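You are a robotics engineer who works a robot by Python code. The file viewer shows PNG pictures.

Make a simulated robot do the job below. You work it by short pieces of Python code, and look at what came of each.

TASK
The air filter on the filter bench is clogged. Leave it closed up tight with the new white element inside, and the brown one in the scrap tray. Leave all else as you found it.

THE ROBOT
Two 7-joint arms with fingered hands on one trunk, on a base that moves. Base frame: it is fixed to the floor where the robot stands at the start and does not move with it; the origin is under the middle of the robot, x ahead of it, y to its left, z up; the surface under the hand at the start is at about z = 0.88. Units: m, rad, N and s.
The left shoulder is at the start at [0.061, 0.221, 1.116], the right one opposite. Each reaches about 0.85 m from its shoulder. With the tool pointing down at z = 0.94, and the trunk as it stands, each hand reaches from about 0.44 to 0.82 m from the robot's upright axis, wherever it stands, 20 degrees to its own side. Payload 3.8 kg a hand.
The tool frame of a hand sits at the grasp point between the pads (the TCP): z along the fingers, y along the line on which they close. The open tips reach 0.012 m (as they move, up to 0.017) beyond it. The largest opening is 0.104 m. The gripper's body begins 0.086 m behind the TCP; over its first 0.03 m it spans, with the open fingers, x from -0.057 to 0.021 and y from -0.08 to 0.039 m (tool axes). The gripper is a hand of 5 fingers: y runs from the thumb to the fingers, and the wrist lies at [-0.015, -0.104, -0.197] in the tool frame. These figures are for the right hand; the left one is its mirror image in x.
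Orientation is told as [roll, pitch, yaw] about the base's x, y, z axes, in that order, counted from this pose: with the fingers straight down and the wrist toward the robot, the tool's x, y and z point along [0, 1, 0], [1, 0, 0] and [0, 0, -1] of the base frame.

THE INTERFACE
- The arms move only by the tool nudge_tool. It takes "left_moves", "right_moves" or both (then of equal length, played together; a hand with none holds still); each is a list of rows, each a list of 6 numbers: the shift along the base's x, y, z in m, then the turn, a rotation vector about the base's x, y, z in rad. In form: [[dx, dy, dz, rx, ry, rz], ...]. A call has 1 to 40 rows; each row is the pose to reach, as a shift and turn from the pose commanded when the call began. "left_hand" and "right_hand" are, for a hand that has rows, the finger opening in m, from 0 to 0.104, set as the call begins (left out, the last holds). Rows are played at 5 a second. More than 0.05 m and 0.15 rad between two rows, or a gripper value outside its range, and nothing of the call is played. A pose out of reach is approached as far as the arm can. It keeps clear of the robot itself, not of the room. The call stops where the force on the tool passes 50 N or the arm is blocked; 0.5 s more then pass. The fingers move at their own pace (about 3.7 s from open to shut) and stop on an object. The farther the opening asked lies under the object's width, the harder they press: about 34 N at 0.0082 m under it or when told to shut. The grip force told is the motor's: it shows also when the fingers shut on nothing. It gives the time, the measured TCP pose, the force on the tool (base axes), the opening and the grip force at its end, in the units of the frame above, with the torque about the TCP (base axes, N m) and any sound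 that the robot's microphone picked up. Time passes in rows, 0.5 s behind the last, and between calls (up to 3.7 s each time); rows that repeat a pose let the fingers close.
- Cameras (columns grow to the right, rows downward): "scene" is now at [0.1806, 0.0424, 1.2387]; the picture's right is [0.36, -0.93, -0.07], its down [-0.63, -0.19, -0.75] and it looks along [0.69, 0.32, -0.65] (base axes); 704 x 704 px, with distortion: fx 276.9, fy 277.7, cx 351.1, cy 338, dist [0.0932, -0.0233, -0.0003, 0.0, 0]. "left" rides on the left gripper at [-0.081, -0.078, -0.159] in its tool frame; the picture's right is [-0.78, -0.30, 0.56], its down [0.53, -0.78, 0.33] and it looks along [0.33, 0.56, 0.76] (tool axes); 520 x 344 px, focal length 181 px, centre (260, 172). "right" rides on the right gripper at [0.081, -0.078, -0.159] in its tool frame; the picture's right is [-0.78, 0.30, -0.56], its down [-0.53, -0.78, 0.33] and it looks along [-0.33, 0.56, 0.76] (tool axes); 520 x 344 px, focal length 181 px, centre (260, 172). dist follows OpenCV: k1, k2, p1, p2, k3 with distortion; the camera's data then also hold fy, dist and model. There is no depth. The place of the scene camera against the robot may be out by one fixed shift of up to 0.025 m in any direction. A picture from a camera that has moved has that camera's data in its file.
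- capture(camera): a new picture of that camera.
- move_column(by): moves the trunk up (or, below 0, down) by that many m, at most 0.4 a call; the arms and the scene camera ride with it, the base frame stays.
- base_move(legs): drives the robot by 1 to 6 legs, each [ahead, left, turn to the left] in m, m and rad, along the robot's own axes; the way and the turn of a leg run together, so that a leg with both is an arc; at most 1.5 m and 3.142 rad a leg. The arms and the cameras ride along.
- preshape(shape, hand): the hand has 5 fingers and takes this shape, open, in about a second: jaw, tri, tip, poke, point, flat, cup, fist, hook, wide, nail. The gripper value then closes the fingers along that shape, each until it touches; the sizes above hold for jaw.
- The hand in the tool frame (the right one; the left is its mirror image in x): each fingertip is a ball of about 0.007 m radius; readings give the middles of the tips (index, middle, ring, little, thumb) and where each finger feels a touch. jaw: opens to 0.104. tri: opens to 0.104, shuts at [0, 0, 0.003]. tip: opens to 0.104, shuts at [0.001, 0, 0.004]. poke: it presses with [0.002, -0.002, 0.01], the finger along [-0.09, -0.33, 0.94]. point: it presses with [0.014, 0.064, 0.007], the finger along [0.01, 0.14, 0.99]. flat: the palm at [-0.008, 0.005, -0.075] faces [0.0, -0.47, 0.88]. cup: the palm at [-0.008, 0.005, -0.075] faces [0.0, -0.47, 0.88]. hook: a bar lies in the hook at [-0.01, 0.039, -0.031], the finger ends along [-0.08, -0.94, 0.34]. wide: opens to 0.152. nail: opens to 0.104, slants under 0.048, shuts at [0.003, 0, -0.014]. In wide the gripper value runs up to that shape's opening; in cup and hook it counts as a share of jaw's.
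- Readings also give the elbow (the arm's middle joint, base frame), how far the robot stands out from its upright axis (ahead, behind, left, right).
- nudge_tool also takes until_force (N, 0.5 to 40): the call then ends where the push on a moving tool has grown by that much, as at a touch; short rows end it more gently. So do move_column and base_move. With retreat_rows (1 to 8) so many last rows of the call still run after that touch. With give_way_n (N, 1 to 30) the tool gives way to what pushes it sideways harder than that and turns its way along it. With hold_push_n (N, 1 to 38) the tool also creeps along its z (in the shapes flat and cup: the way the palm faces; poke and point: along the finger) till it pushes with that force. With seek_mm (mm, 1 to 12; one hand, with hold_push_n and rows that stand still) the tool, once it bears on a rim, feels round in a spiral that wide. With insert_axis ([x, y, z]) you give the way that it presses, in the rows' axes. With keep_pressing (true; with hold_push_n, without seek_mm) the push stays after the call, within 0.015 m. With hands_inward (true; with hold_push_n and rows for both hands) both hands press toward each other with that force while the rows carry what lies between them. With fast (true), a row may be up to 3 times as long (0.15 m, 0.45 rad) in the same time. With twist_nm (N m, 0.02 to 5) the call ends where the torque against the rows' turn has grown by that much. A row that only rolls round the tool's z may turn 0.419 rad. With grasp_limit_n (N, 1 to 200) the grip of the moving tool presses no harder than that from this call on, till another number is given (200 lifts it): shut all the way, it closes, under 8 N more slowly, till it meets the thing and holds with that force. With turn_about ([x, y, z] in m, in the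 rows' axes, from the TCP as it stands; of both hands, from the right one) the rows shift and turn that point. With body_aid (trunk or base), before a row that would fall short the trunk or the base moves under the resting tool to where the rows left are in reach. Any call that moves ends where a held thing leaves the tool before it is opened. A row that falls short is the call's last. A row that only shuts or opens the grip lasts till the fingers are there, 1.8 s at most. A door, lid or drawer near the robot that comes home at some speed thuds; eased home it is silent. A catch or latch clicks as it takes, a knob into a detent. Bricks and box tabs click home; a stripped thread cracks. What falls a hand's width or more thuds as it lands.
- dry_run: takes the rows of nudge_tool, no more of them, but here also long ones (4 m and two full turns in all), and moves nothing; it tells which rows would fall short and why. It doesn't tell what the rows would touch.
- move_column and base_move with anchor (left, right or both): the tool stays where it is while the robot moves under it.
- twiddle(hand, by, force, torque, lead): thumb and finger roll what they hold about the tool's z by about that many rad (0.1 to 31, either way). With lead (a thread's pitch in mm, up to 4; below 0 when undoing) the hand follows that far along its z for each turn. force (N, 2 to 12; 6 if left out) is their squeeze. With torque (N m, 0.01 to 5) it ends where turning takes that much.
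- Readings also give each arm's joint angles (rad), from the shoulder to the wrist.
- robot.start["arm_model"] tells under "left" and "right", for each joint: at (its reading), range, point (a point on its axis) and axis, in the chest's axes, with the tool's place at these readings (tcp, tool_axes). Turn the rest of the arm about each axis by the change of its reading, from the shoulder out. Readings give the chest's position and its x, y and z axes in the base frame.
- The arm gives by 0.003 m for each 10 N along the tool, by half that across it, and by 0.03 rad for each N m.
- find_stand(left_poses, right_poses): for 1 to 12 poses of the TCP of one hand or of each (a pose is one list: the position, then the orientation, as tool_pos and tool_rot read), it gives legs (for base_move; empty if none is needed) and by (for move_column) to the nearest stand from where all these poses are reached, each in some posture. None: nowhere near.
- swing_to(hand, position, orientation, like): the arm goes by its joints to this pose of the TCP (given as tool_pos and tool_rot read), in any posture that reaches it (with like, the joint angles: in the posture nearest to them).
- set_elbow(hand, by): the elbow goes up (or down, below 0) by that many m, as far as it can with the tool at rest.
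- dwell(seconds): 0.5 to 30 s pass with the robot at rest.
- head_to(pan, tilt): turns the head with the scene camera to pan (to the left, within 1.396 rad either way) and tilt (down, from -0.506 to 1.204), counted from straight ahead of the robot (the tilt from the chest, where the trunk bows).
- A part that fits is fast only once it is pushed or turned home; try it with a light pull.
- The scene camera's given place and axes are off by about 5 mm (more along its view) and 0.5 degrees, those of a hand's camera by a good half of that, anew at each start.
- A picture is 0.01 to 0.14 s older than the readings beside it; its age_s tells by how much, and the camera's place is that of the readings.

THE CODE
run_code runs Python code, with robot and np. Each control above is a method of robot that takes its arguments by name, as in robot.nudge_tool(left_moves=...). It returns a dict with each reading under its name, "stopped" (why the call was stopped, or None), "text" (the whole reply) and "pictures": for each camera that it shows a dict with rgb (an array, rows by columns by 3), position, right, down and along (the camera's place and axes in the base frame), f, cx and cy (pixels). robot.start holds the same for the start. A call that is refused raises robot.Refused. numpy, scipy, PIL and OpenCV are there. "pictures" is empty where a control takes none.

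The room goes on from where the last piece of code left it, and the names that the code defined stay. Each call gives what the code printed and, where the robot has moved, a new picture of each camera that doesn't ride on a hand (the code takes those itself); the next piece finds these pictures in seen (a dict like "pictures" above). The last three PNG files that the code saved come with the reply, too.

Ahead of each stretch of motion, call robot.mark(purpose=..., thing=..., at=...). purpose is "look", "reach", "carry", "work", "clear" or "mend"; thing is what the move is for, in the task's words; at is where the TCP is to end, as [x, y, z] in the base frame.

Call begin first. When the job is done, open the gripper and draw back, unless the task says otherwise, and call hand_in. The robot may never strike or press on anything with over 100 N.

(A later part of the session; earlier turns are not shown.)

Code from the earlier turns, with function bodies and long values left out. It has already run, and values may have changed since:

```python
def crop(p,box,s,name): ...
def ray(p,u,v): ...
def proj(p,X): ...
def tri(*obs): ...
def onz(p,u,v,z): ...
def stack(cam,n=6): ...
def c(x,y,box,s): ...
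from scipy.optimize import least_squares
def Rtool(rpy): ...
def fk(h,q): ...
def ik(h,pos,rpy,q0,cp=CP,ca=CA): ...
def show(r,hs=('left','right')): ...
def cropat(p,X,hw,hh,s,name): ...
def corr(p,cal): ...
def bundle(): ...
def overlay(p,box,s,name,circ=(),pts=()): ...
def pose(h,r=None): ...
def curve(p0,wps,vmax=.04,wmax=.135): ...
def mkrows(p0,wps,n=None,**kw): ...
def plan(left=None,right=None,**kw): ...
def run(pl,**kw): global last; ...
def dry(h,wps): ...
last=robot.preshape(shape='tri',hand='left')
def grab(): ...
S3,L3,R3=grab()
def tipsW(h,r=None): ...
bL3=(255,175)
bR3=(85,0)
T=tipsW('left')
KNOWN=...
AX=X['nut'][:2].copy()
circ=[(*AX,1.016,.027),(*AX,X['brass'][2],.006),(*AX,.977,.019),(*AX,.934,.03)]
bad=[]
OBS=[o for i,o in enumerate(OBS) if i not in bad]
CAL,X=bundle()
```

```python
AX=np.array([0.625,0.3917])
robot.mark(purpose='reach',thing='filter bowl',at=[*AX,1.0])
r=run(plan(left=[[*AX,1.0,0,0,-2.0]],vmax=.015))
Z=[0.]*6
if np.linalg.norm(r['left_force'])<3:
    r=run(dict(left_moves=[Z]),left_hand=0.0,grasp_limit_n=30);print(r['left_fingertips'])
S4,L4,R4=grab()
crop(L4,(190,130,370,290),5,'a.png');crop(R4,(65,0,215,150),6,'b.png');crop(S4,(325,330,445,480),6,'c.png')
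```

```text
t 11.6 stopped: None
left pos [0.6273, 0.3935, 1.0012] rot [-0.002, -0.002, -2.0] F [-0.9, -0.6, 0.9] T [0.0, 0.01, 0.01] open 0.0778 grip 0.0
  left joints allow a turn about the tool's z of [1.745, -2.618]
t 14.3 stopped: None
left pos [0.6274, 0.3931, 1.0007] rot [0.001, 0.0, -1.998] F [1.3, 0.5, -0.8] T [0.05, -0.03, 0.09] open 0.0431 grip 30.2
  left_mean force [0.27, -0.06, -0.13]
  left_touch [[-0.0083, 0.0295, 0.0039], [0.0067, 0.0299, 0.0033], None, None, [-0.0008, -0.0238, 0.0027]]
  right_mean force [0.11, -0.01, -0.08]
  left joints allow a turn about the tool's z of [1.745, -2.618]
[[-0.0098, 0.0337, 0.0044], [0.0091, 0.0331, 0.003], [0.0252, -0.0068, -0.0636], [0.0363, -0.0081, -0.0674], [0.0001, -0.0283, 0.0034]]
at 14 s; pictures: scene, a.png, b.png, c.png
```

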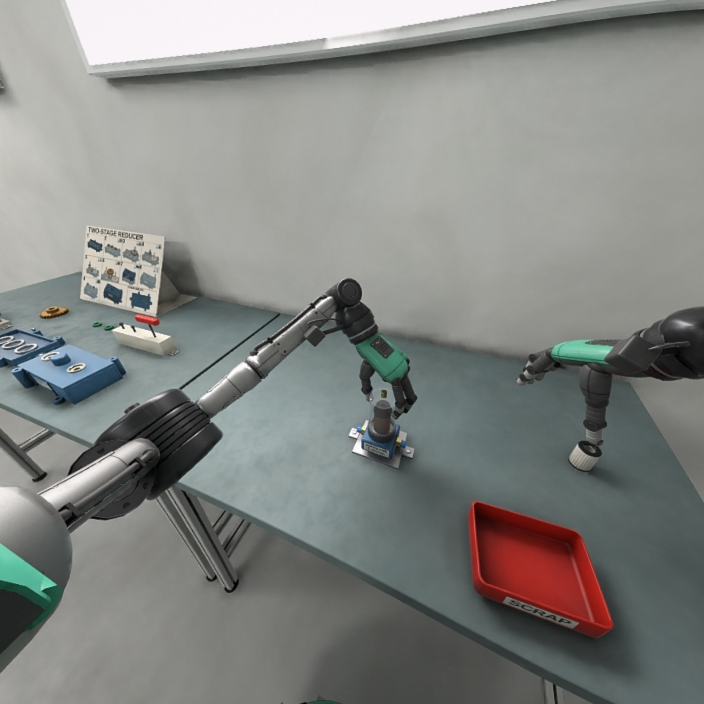

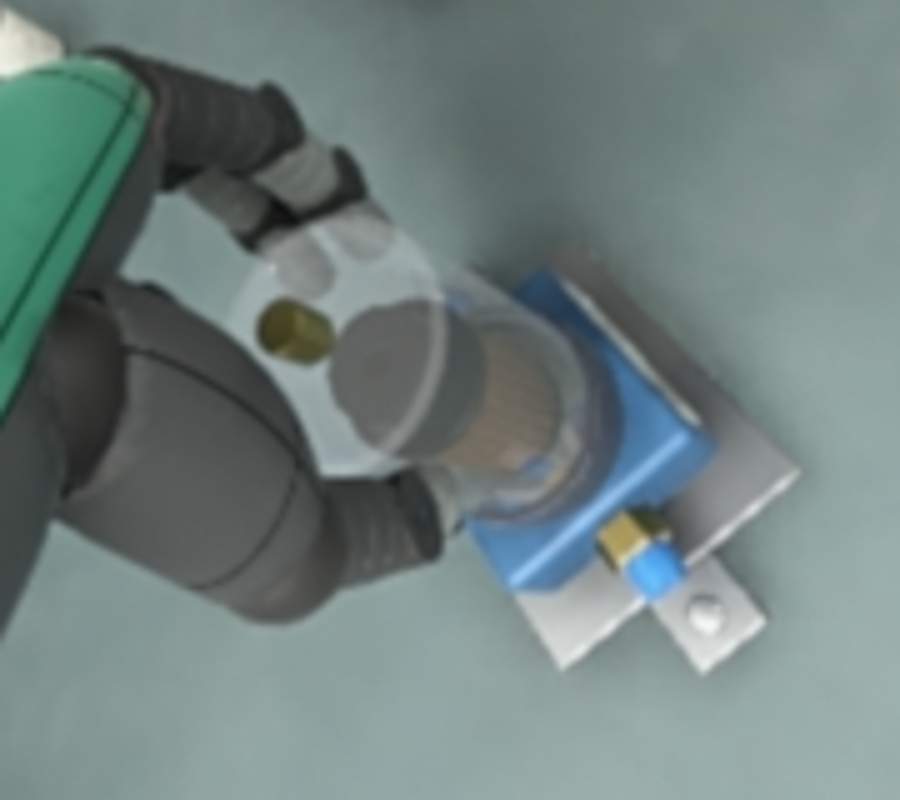

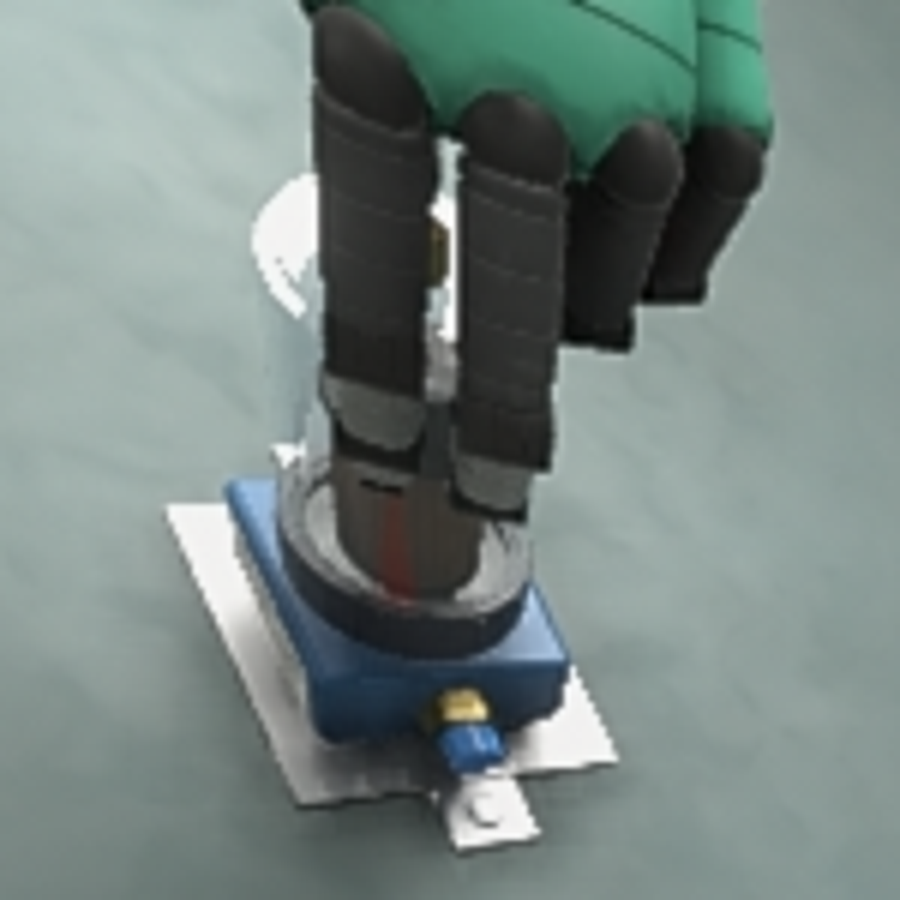

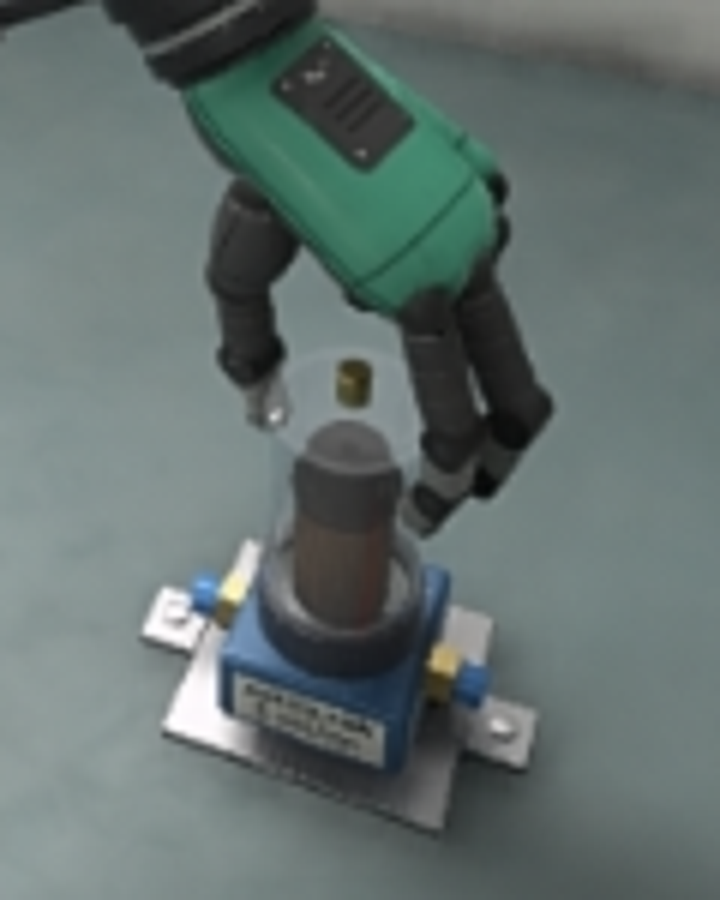

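```python
AX=np.array([0.6252,0.391])
def fresh():
    global last
    last=robot.capture(camera='left');return last
fresh();print(pose('left'),last['t'])
robot.mark(purpose='work',thing='filter bowl',at=[*AX,1.001])
def turn(h,ang,dz=0,step=.14,about=None,**kw):
    n=int(np.ceil(abs(ang)/step))
    rows=[[0,0,dz*(i+1)/n,0,0,ang*(i+1)/n] for i in range(n)]
    if about is not None: kw['turn_about']=[float(about[0]-pose(h)[0]),float(about[1]-pose(h)[1]),0.]
    return run({h+'_moves':rows},**kw)
r=turn('left',0.6,dz=.0003,step=.1,about=AX,twist_nm=1.5);print(r['left_fingertips'])
```

```text
Traceback (most recent call last):
  File "code15", line 6, in <module>
    fresh();print(pose('left'),last['t'])
                  ~~~~^^^^^^^^
  File "code8", line 7, in pose
    r=r or last;return np.r_[r[h+'_tool_pos'],r[h+'_tool_rot']].astype(float)
                             ~^^^^^^^^^^^^^^^
KeyError: 'left_tool_pos'
at 14 s; pictures: none, as the robot has not moved
```

```python
print(last.keys(),last['text'])
last=r
robot.mark(purpose='work',thing='filter bowl',at=[*AX,1.001])
def turn(h,ang,dz=0,step=.14,about=None,**kw):
    n=int(np.ceil(abs(ang)/step))
    rows=[[0,0,dz*(i+1)/n,0,0,ang*(i+1)/n] for i in range(n)]
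    if about is not None: kw['turn_about']=[float(about[0]-pose(h)[0]),float(about[1]-pose(h)[1]),0.]
    return run({h+'_moves':rows},**kw)
r=turn('left',0.6,dz=.0003,step=.1,about=AX,twist_nm=1.5);print(r['left_fingertips'])
```

```text
dict_keys(['stopped', 'text', 'taken', 'pictures']) taken
t 16.0 stopped: None
left pos [0.6268, 0.393, 1.0013] rot [0.003, 0.001, -1.399] F [6.4, 1.3, -0.2] T [0.08, -0.02, -0.04] open 0.0416 grip 30.0
  left_touch [[-0.007, 0.0296, 0.004], [0.0073, 0.0283, 0.0047], None, None, [-0.0037, -0.0245, 0.0032]]
  left joints allow a turn about the tool's z of [2.443, -1.92]
[[-0.0078, 0.0335, 0.0039], [0.0093, 0.0315, 0.0039], [0.0253, -0.0037, -0.0654], [0.0372, -0.0062, -0.0711], [-0.0037, -0.0299, 0.0036]]
at 16 s; pictures: scene
```

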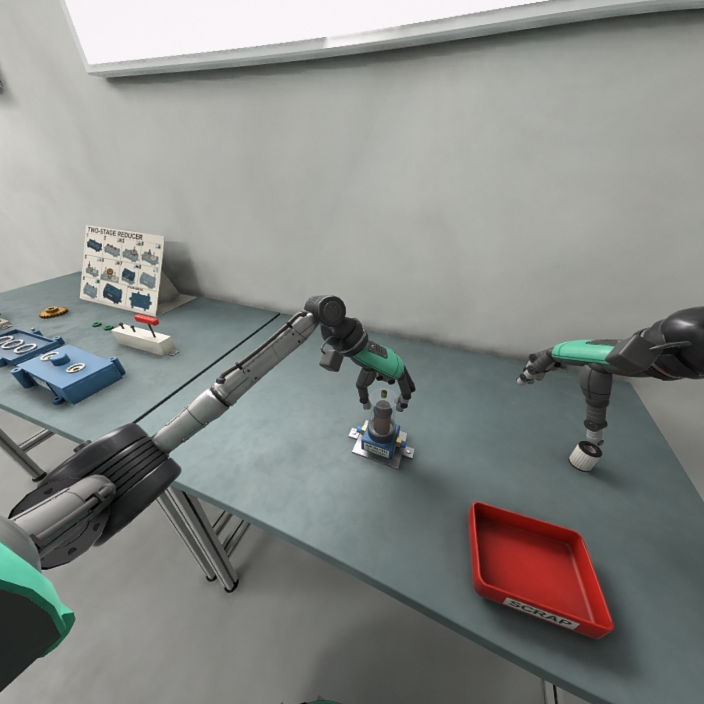

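```python
def centre(h,rad):
    t=np.array([x for x in last[h+'_touch'] if x is not None])
    s=least_squares(lambda c_:np.linalg.norm(t[:,:2]-c_,axis=1)-rad,[0,0]).x
    return s.round(4),(pose(h)[:3]+Rtool(pose(h)[3:])@np.r_[s,0]).round(4)
r=turn('left',1.9,dz=.002,step=.148,about=AX,twist_nm=0.8);print(r['left_fingertips'],centre('left',.027))
S5,L5,R5=grab()
circ=[(*AX,1.017,.027),(*AX,X['brass'][2],.006),(*AX,.979,.019),(*AX,.936,.0295),(*AX,.919,.0295)]
overlay(L5,(190,130,370,290),5,'a.png',circ);crop(R5,(65,0,215,150),6,'b.png');crop(S5,(325,330,445,480),6,'c.png')
```

```text
t 19.0 stopped: None
left pos [0.6226, 0.3907, 1.0017] rot [-0.006, -0.003, 0.493] F [3.4, -1.2, -2.7] T [0.01, 0.02, -0.03] open 0.0421 grip 30.5
  left_touch [[-0.0086, 0.0296, 0.0042], [0.007, 0.0296, 0.0028], None, None, [-0.0012, -0.0233, 0.003]]
  left joints allow a turn about the tool's z of [4.363, 0.0]
[[-0.0105, 0.034, 0.0043], [0.0083, 0.0339, 0.004], [0.0253, -0.0037, -0.0654], [0.0372, -0.0062, -0.0711], [-0.0007, -0.029, 0.0034]] (array([-0.0008,  0.0037]), array([0.6263, 0.3918, 1.0017]))
at 19 s; pictures: scene, a.png, b.png, c.png
```

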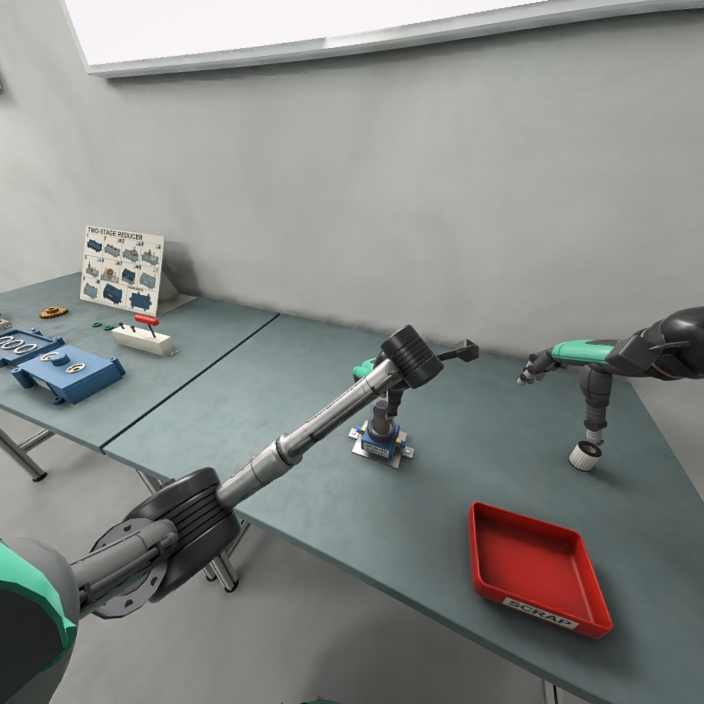

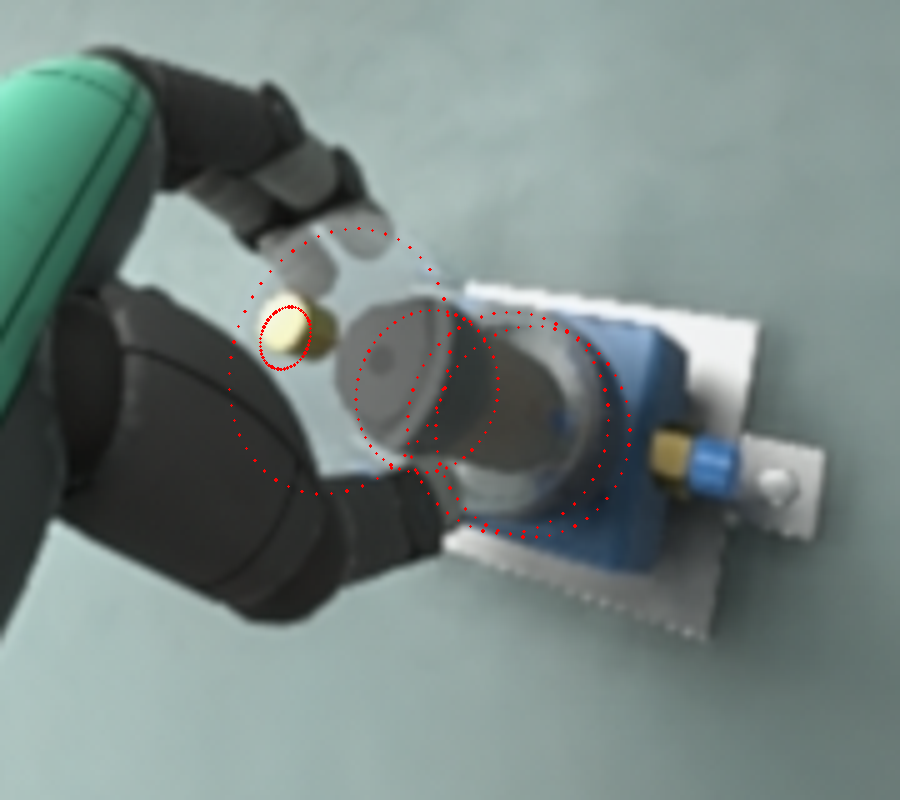

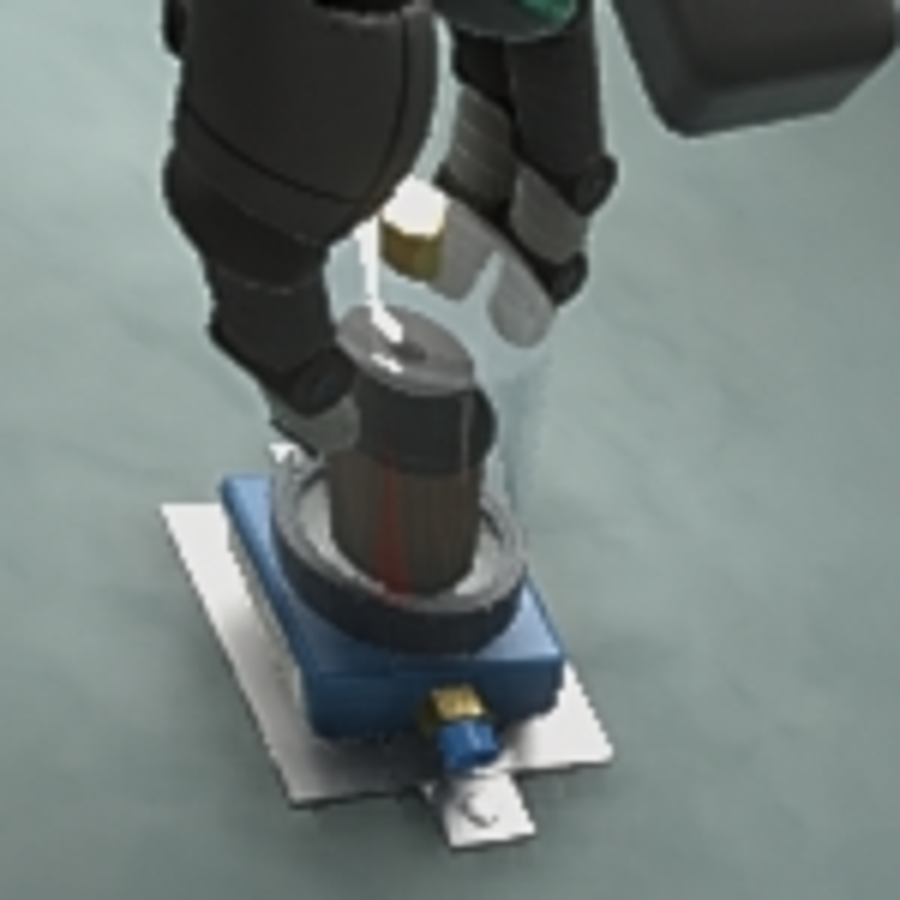

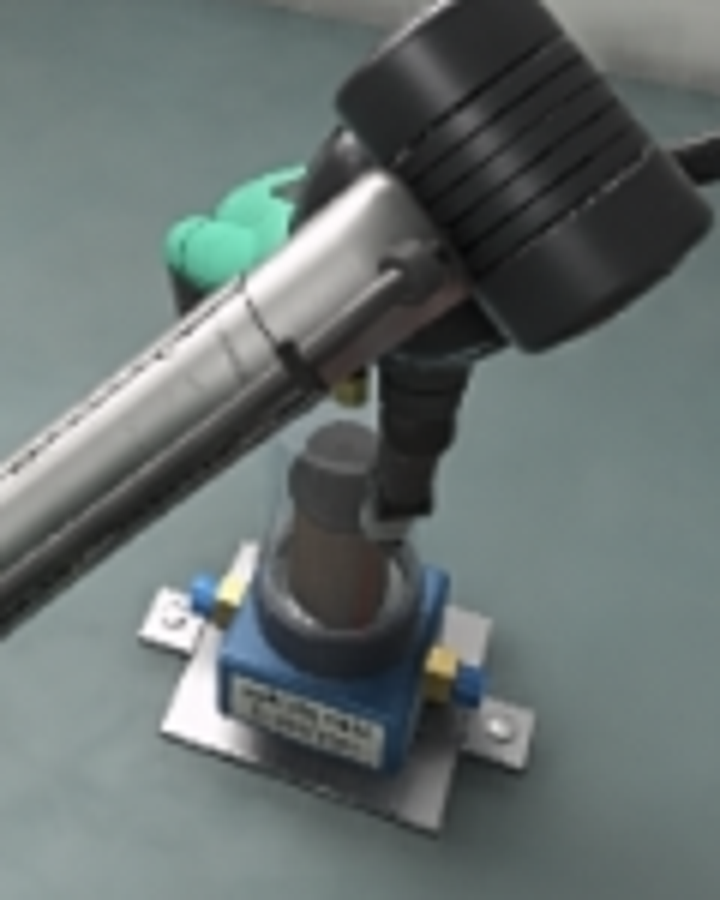

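```python
AX=np.array([0.6258,0.3913])
def ease(n):
    w=np.ones(n);w[0]=w[-1]=.55;return np.cumsum(w)/w.sum()
def roll(h,ang,shift=(0,0,0),step=.36,first=True,tail=0,**kw):
    n=int(np.ceil(abs(ang)/step+.9))
    rows=([Z] if first else [])+[[*(np.array(shift)*f).tolist(),0,0,ang*f] for f in ease(n)]
    rows+=[rows[-1]]*tail
    return run({h+'_moves':rows},**kw)
p=pose('left')
try:
    r=roll('left',-2.5,shift=(AX[0]-p[0],AX[1]-p[1],-.001),left_hand=.068)
    r=roll('left',2.5,shift=(0,0,.0028),step=.28,left_hand=0.,grasp_limit_n=22)
    print(centre('left',.027))
except robot.Refused as e: print('refused',e)
```

```text
t 22.9 stopped: None
left pos [0.6245, 0.3915, 1.003] rot [0.0, -0.003, -2.005] F [0.3, 0.2, 0.5] T [-0.02, 0.01, 0.01] open 0.0682 grip 0.0
  left joints allow a turn about the tool's z of [1.745, -2.443]
t 26.6 stopped: None
left pos [0.6256, 0.39, 1.0038] rot [-0.01, -0.001, 0.499] F [5.1, -6.7, -3.2] T [-0.06, 0.03, -0.03] open 0.0443 grip 22.5
  left_touch [[-0.0083, 0.0268, 0.0038], [0.0061, 0.0263, 0.0044], None, None, [-0.0031, -0.0264, 0.003]]
  left joints allow a turn about the tool's z of [4.363, 0.0]
(array([-0.002 ,  0.0006]), array([0.627 , 0.3885, 1.0038]))
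at 27 s; pictures: scene
```

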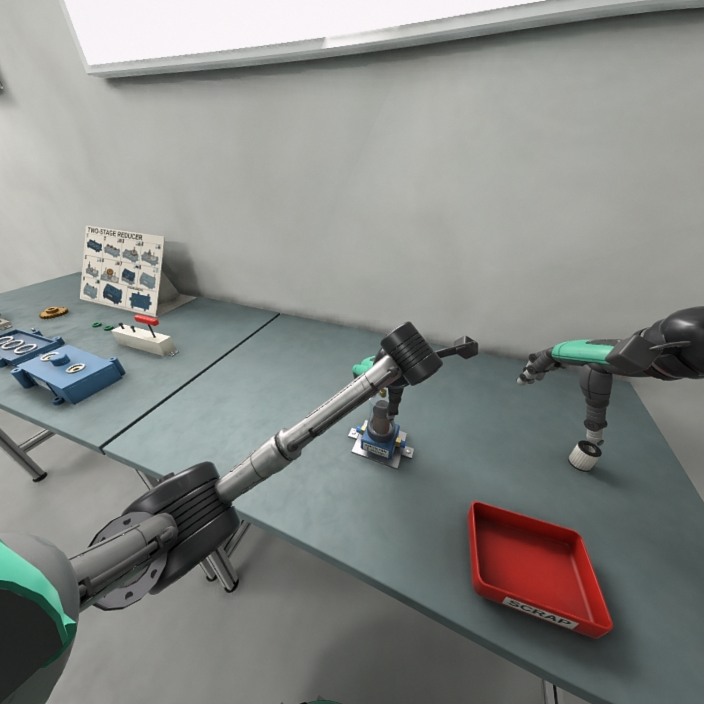

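```python
r=roll('left',-2.5,shift=(.001,-.0012,-.0012),left_hand=.066)
r=roll('left',2.5,shift=(0,0,.003),step=.28,left_hand=0.,grasp_limit_n=22)
print(centre('left',.027))
S5,L5,R5=grab();crop(R5,(65,0,215,150),6,'b.png')
```

```text
t 31.2 stopped: None
left pos [0.6248, 0.3911, 1.0038] rot [0.001, -0.001, -2.0] F [0.0, -0.7, 0.6] T [0.01, -0.01, 0.0] open 0.0687 grip 0.1
  left joints allow a turn about the tool's z of [1.745, -2.443]
t 35.0 stopped: None
left pos [0.6272, 0.3909, 1.0058] rot [-0.006, -0.003, 0.497] F [4.5, -4.3, -1.7] T [0.03, 0.01, -0.03] open 0.0427 grip 21.5
  left_touch [[-0.0081, 0.0249, 0.0037], [0.0068, 0.0256, 0.0039], None, None, [-0.0012, -0.0279, 0.0024]]
  left joints allow a turn about the tool's z of [4.363, -0.349]
(array([ 0.0005, -0.0008]), array([0.6263, 0.3909, 1.0058]))
at 35 s; pictures: scene, b.png
```

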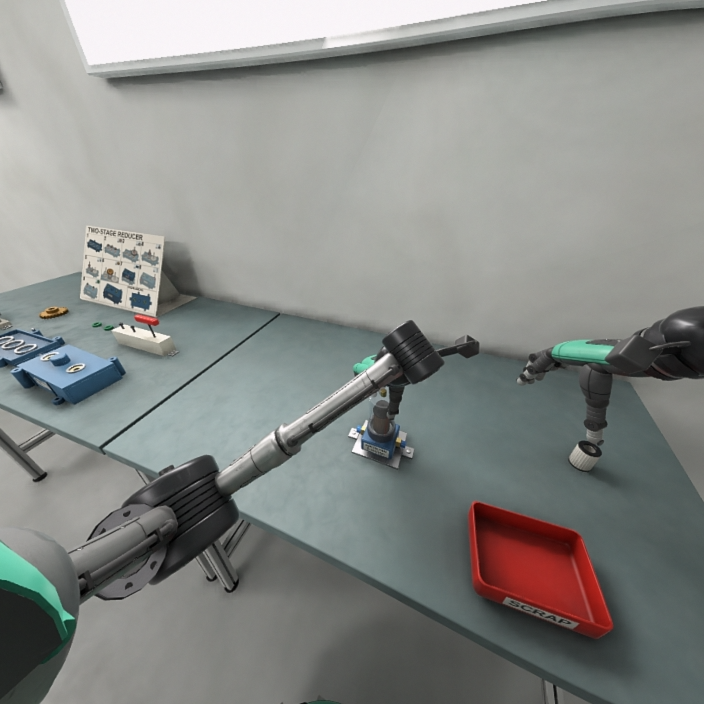

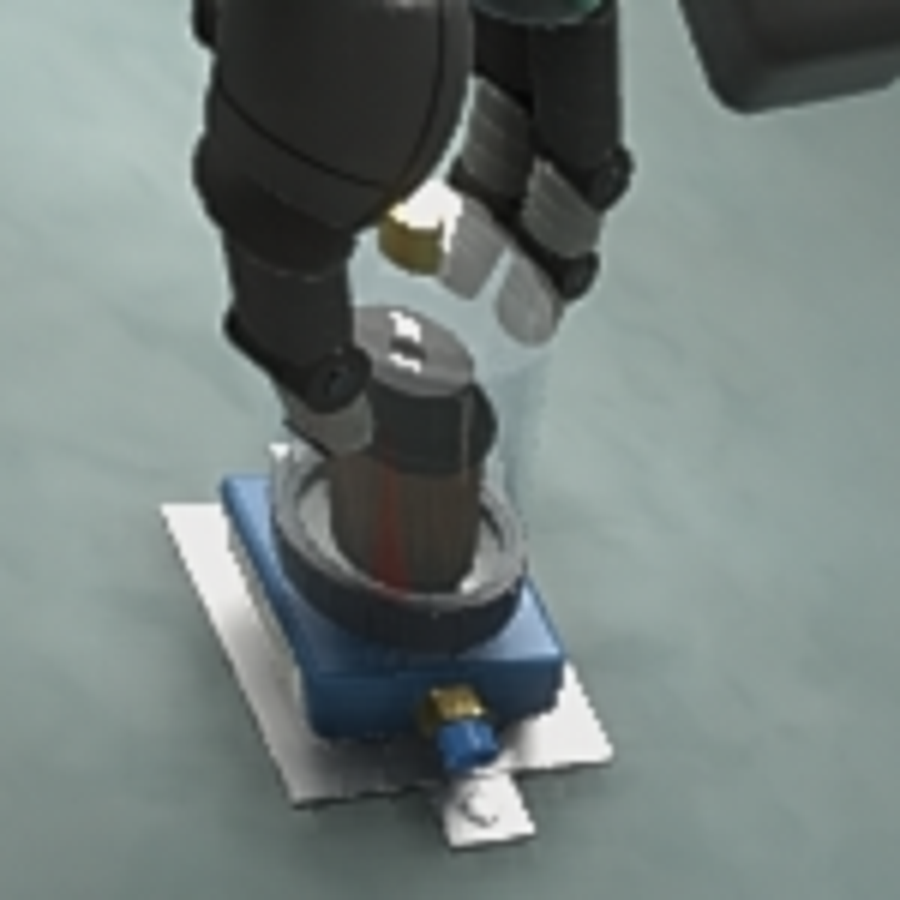

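```python
r=run(dict(left_moves=[[0,0,.002*i,0,0,0] for i in range(1,5)]),until_force=3.5)
```

```text
t 36.1 stopped: stopped in row 3 (left hand): the force on the tool changed by as much as was asked; the commanded pose now lies on the row's line, as far along as the tool got
left pos [0.6273, 0.3909, 1.0057] rot [-0.009, -0.001, 0.499] F [3.4, -3.6, -0.6] T [-0.02, 0.0, -0.02] open 0.0421 grip 21.9
  left_touch [[-0.0073, 0.0247, 0.0042], [0.0069, 0.026, 0.0043], None, None, [-0.0015, -0.0282, 0.0026]]
  left joints allow a turn about the tool's z of [4.363, 0.0]
  stopped in row 3 (left hand) the force on the tool changed by as much as was asked; the commanded pose now lies on the row's line, as far along as the tool got
at 36 s; pictures: scene
```

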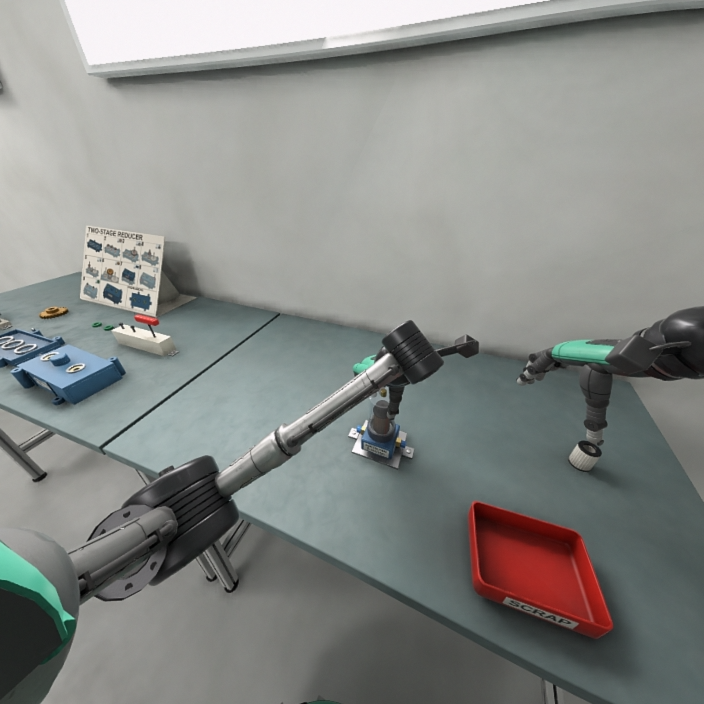

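```python
r=roll('left',-2.5,shift=(.0004,-.0006,0),left_hand=.066)
r=roll('left',2.5,shift=(0,0,.004),step=.28,left_hand=0.,grasp_limit_n=22)
print(centre('left',.027))
S5,L5,R5=grab();crop(R5,(65,0,215,150),6,'b.png')
```

```text
t 39.7 stopped: None
left pos [0.6259, 0.3897, 1.0064] rot [0.002, -0.002, -2.004] F [0.5, -0.1, -0.8] T [0.03, -0.02, 0.01] open 0.0674 grip 0.0
  left joints allow a turn about the tool's z of [1.745, -2.618]
t 43.3 stopped: None
left pos [0.6258, 0.3905, 1.0088] rot [-0.005, 0.0, 0.504] F [4.0, -0.9, -3.1] T [0.01, -0.08, -0.01] open 0.0427 grip 21.6
  left_touch [[-0.0071, 0.0262, 0.0046], [0.0091, 0.0256, 0.0042], None, None, [0.0001, -0.0282, 0.0031]]
  left joints allow a turn about the tool's z of [4.363, 0.0]
(array([ 0.0002, -0.0003]), array([0.6254, 0.3905, 1.0088]))
at 43 s; pictures: scene, b.png
```

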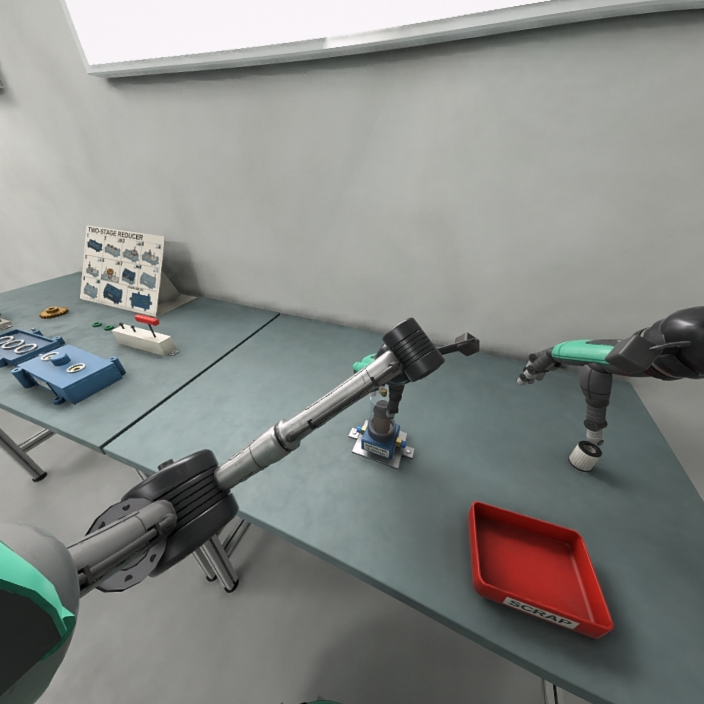

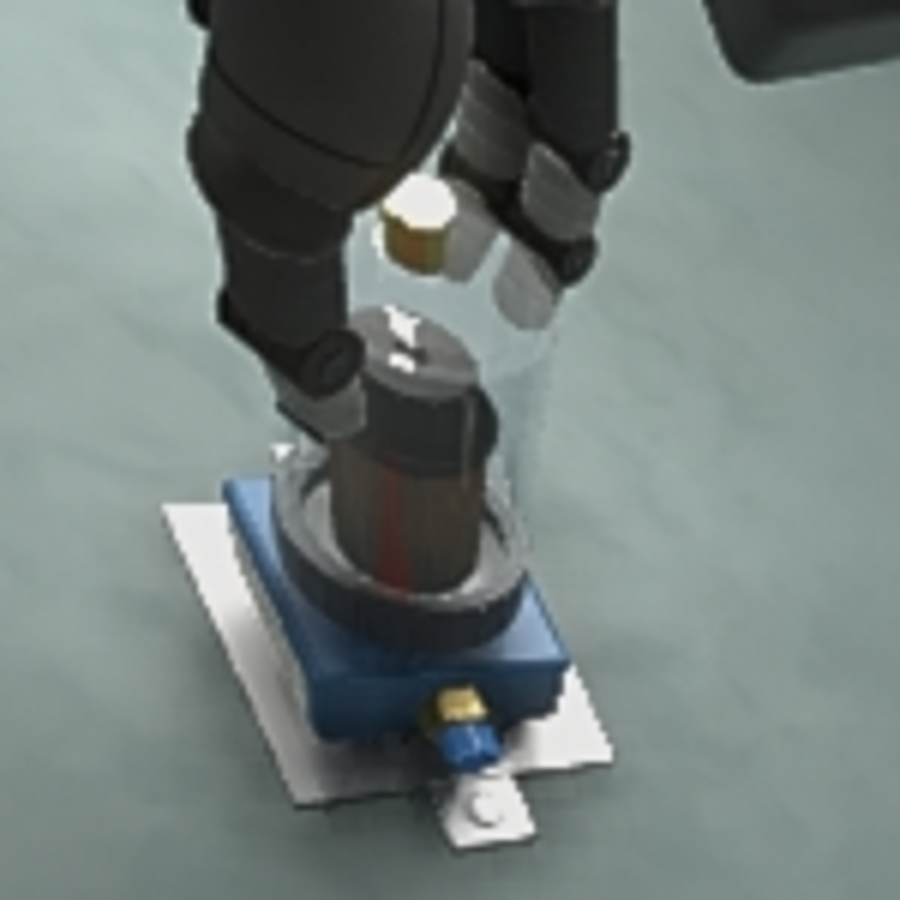

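```python
tot=10
for k in range(2):
    r=roll('left',-2.5,shift=(0,0,-.008 if k==0 else -.0038),left_hand=.066)
    z0=pose('left')[2]
    r=roll('left',2.5,shift=(0,0,.0045),step=.28,left_hand=0.,grasp_limit_n=22);tot+=2.5
    print(tot,centre('left',.027),'rise',pose('left')[2]-z0)
    if r['left_force'][2]>-2.2 or r['stopped']:break
S6,L6,R6=grab();crop(R6,(65,0,215,150),6,'b.png')
```

```text
t 46.8 stopped: None
left pos [0.6257, 0.3897, 1.003] rot [0.0, -0.004, -2.004] F [-0.5, 0.5, -0.2] T [-0.01, -0.02, 0.0] open 0.0678 grip 0.1
  left joints allow a turn about the tool's z of [1.745, -2.618]
t 50.4 stopped: None
left pos [0.6272, 0.39, 1.0039] rot [-0.002, -0.005, 0.501] F [3.5, -3.0, -6.6] T [0.03, -0.02, -0.03] open 0.0423 grip 22.3
  left_touch [[-0.0063, 0.0255, 0.0042], [0.0083, 0.0255, 0.0045], None, None, [-0.0003, -0.0282, 0.0029]]
  left joints allow a turn about the tool's z of [4.363, 0.0]
12.5 (array([ 0.0009, -0.0007]), array([0.6261, 0.3904, 1.0039])) rise 0.0009000000000001229
t 54.8 stopped: None
left pos [0.6247, 0.3895, 1.0043] rot [-0.001, -0.001, -2.003] F [0.6, -0.7, 0.1] T [0.01, -0.02, 0.01] open 0.0676 grip 0.1
  left joints allow a turn about the tool's z of [1.745, -2.618]
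t 58.4 stopped: None
left pos [0.6283, 0.39, 1.0055] rot [0.001, 0.002, 0.502] F [3.7, -1.9, -7.1] T [-0.01, 0.04, -0.05] open 0.0433 grip 22.3
  left_touch [[-0.0083, 0.0258, 0.0035], [0.0068, 0.0257, 0.0041], None, None, [-0.0015, -0.0283, 0.0022]]
  left joints allow a turn about the tool's z of [4.363, 0.0]
15.0 (array([-0.001 , -0.0006]), array([0.6283, 0.3889, 1.0055])) rise 0.0012000000000000899
at 58 s; pictures: scene, b.png
```

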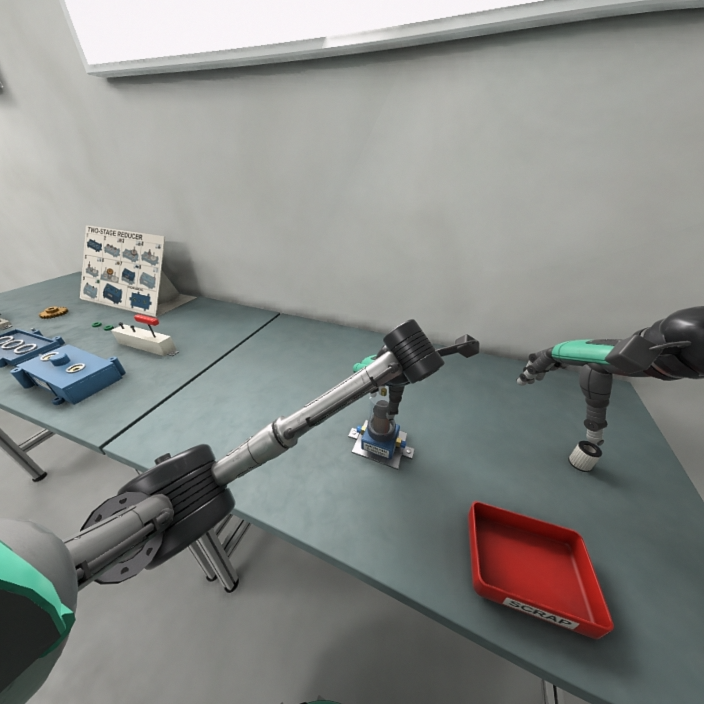

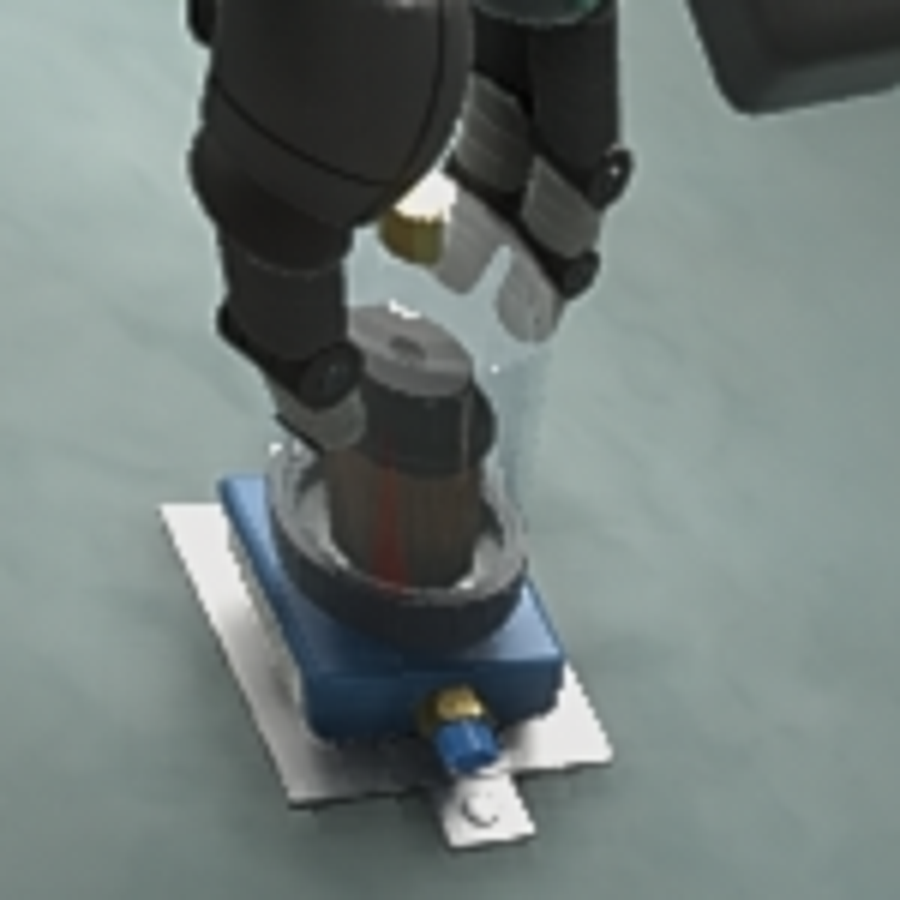

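```python
for k in range(2):
    r=roll('left',-2.5,shift=(0,0,-.0038 if k==0 else -.0032),left_hand=.066)
    z0=pose('left')[2]
    r=roll('left',2.5,shift=(0,0,.004),step=.28,left_hand=0.,grasp_limit_n=22);tot+=2.5
    print(tot,centre('left',.027),'rise',pose('left')[2]-z0)
    if r['left_force'][2]>-2.5 or r['stopped']:break
S6,L6,R6=grab();crop(R6,(65,0,215,150),6,'b.png');crop(L6,(190,130,370,290),5,'a.png')
```

```text
t 62.5 stopped: None
left pos [0.6233, 0.3913, 1.0053] rot [0.003, -0.004, -2.001] F [-0.3, 0.0, 0.3] T [-0.02, 0.0, 0.0] open 0.0673 grip 0.0
  left joints allow a turn about the tool's z of [1.745, -2.618]
t 66.1 stopped: None
left pos [0.6276, 0.3915, 1.0046] rot [-0.005, -0.005, 0.504] F [3.6, -1.0, -3.0] T [0.0, 0.01, -0.1] open 0.0433 grip 21.9
  left_touch [[-0.0075, 0.0263, 0.0034], [0.0083, 0.0253, 0.0038], None, None, [-0.0006, -0.0282, 0.0031]]
  left joints allow a turn about the tool's z of [4.363, 0.0]
17.5 (array([-0.0009, -0.0004]), array([0.6277, 0.3905, 1.0046])) rise -0.000700000000000145
t 70.5 stopped: None
left pos [0.6261, 0.39, 1.0054] rot [-0.001, -0.002, -2.004] F [0.8, 0.1, 0.7] T [-0.03, 0.01, 0.0] open 0.0666 grip 0.0
  left joints allow a turn about the tool's z of [1.745, -2.618]
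t 74.0 stopped: None
left pos [0.6243, 0.3898, 1.0088] rot [-0.003, 0.002, 0.5] F [0.2, 0.3, -0.2] T [-0.02, -0.01, 0.0] open 0.044 grip 22.3
  left_touch [[-0.0086, 0.0253, 0.0038], [0.0082, 0.0267, 0.0045], None, None, [0.0006, -0.0283, 0.0025]]
  left joints allow a turn about the tool's z of [4.363, 0.0]
20.0 (array([ 0.0014, -0.0002]), array([0.6234, 0.391 , 1.0088])) rise 0.0033999999999998476
at 74 s; pictures: scene, b.png, a.png
```

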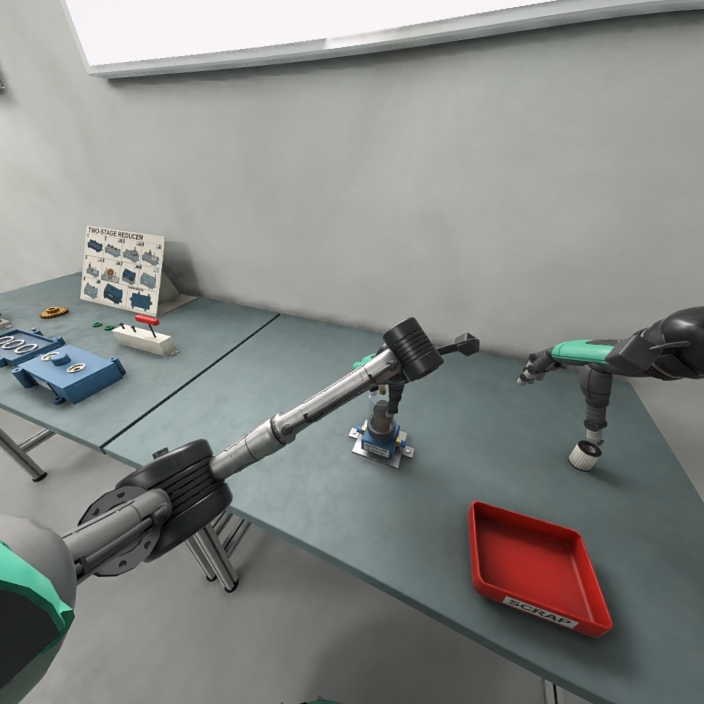

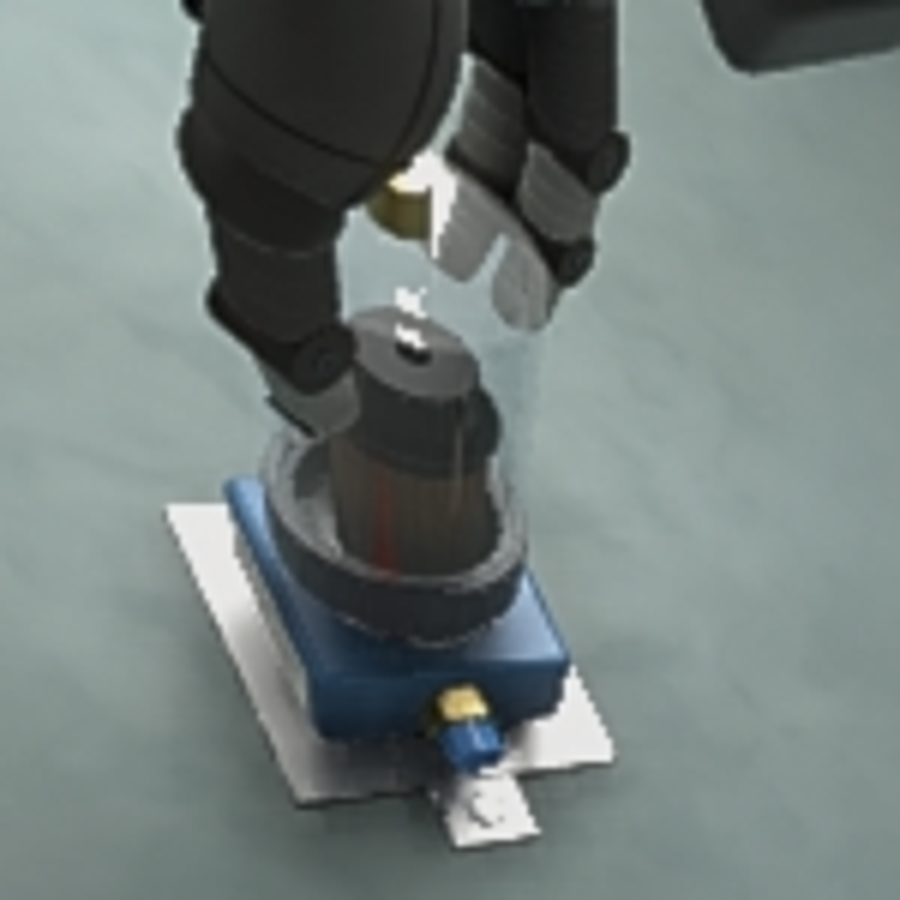

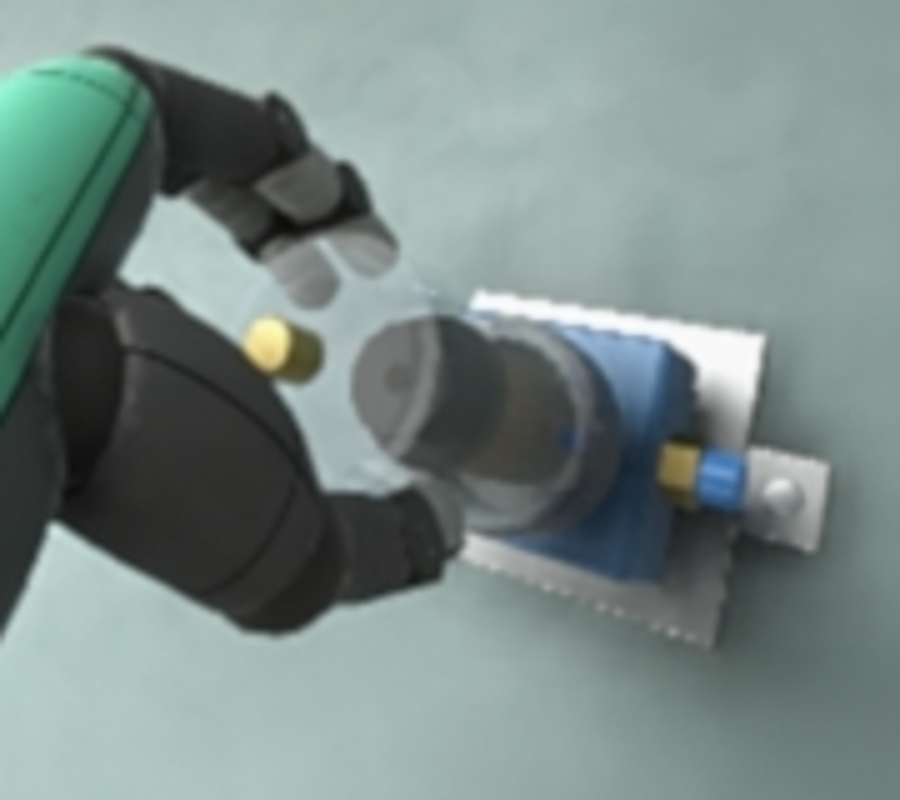

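```python
AX=np.array([0.6260,0.3905])
BOWL=np.array([0.65,0.555])
robot.mark(purpose='carry',thing='filter bowl',at=[*BOWL,.961])
pl=plan(left=[[*AX,1.03,0,0,.5],[*AX,1.09,0,0,.4],[.628,.415,1.112,0,0,.25],[.643,.51,1.09,0,0,-.05],[*BOWL,1.02,0,0,-.2],[*BOWL,.974,0,0,-.2]],vmax=.022)
d=robot.dry_run(**pl)['text'];print(len(pl['left_moves']),d)
if d.startswith('every'):
    r=run(pl)
    r=run(dict(left_moves=[[0,0,-.003*i,0,0,0] for i in range(1,9)]),until_force=2.5)
S7,L7,R7=grab();crop(R7,(65,0,215,150),6,'b.png');crop(L7,(190,130,370,290),5,'a.png')
```

```text
17 every row is in reach
left fingertips at the last pose, as now bent (base frame): [[0.677, 0.541, 0.97], [0.683, 0.558, 0.97], [0.652, 0.581, 1.04], [0.652, 0.593, 1.044], [0.619, 0.562, 0.971]]
t 77.8 stopped: None
left pos [0.652, 0.5559, 0.9748] rot [0.001, 0.0, -0.199] F [0.2, 0.7, -0.5] T [0.01, 0.05, -0.03] open 0.0435 grip 22.1
  left_touch [[-0.0085, 0.0253, 0.0041], [0.0078, 0.0265, 0.0036], None, None, [0.001, -0.0267, 0.0032]]
  left joints allow a turn about the tool's z of [3.316, -2.443]
t 79.6 stopped: stopped in row 7 (left hand): the force on the tool changed by as much as was asked; the commanded pose now lies on the row's line, as far along as the tool got
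left pos [0.6509, 0.5564, 0.9621] rot [0.001, 0.002, -0.199] F [-0.1, 0.4, -0.2] T [0.01, -0.01, -0.02] open 0.0434 grip 21.9
  left_touch [[-0.0085, 0.0245, 0.004], [0.0079, 0.0262, 0.0042], None, None, [0.0011, -0.0281, 0.0028]]
  left joints allow a turn about the tool's z of [3.316, -2.443]
  stopped in row 7 (left hand) the force on the tool changed by as much as was asked; the commanded pose now lies on the row's line, as far along as the tool got
at 80 s; pictures: scene, b.png, a.png
```

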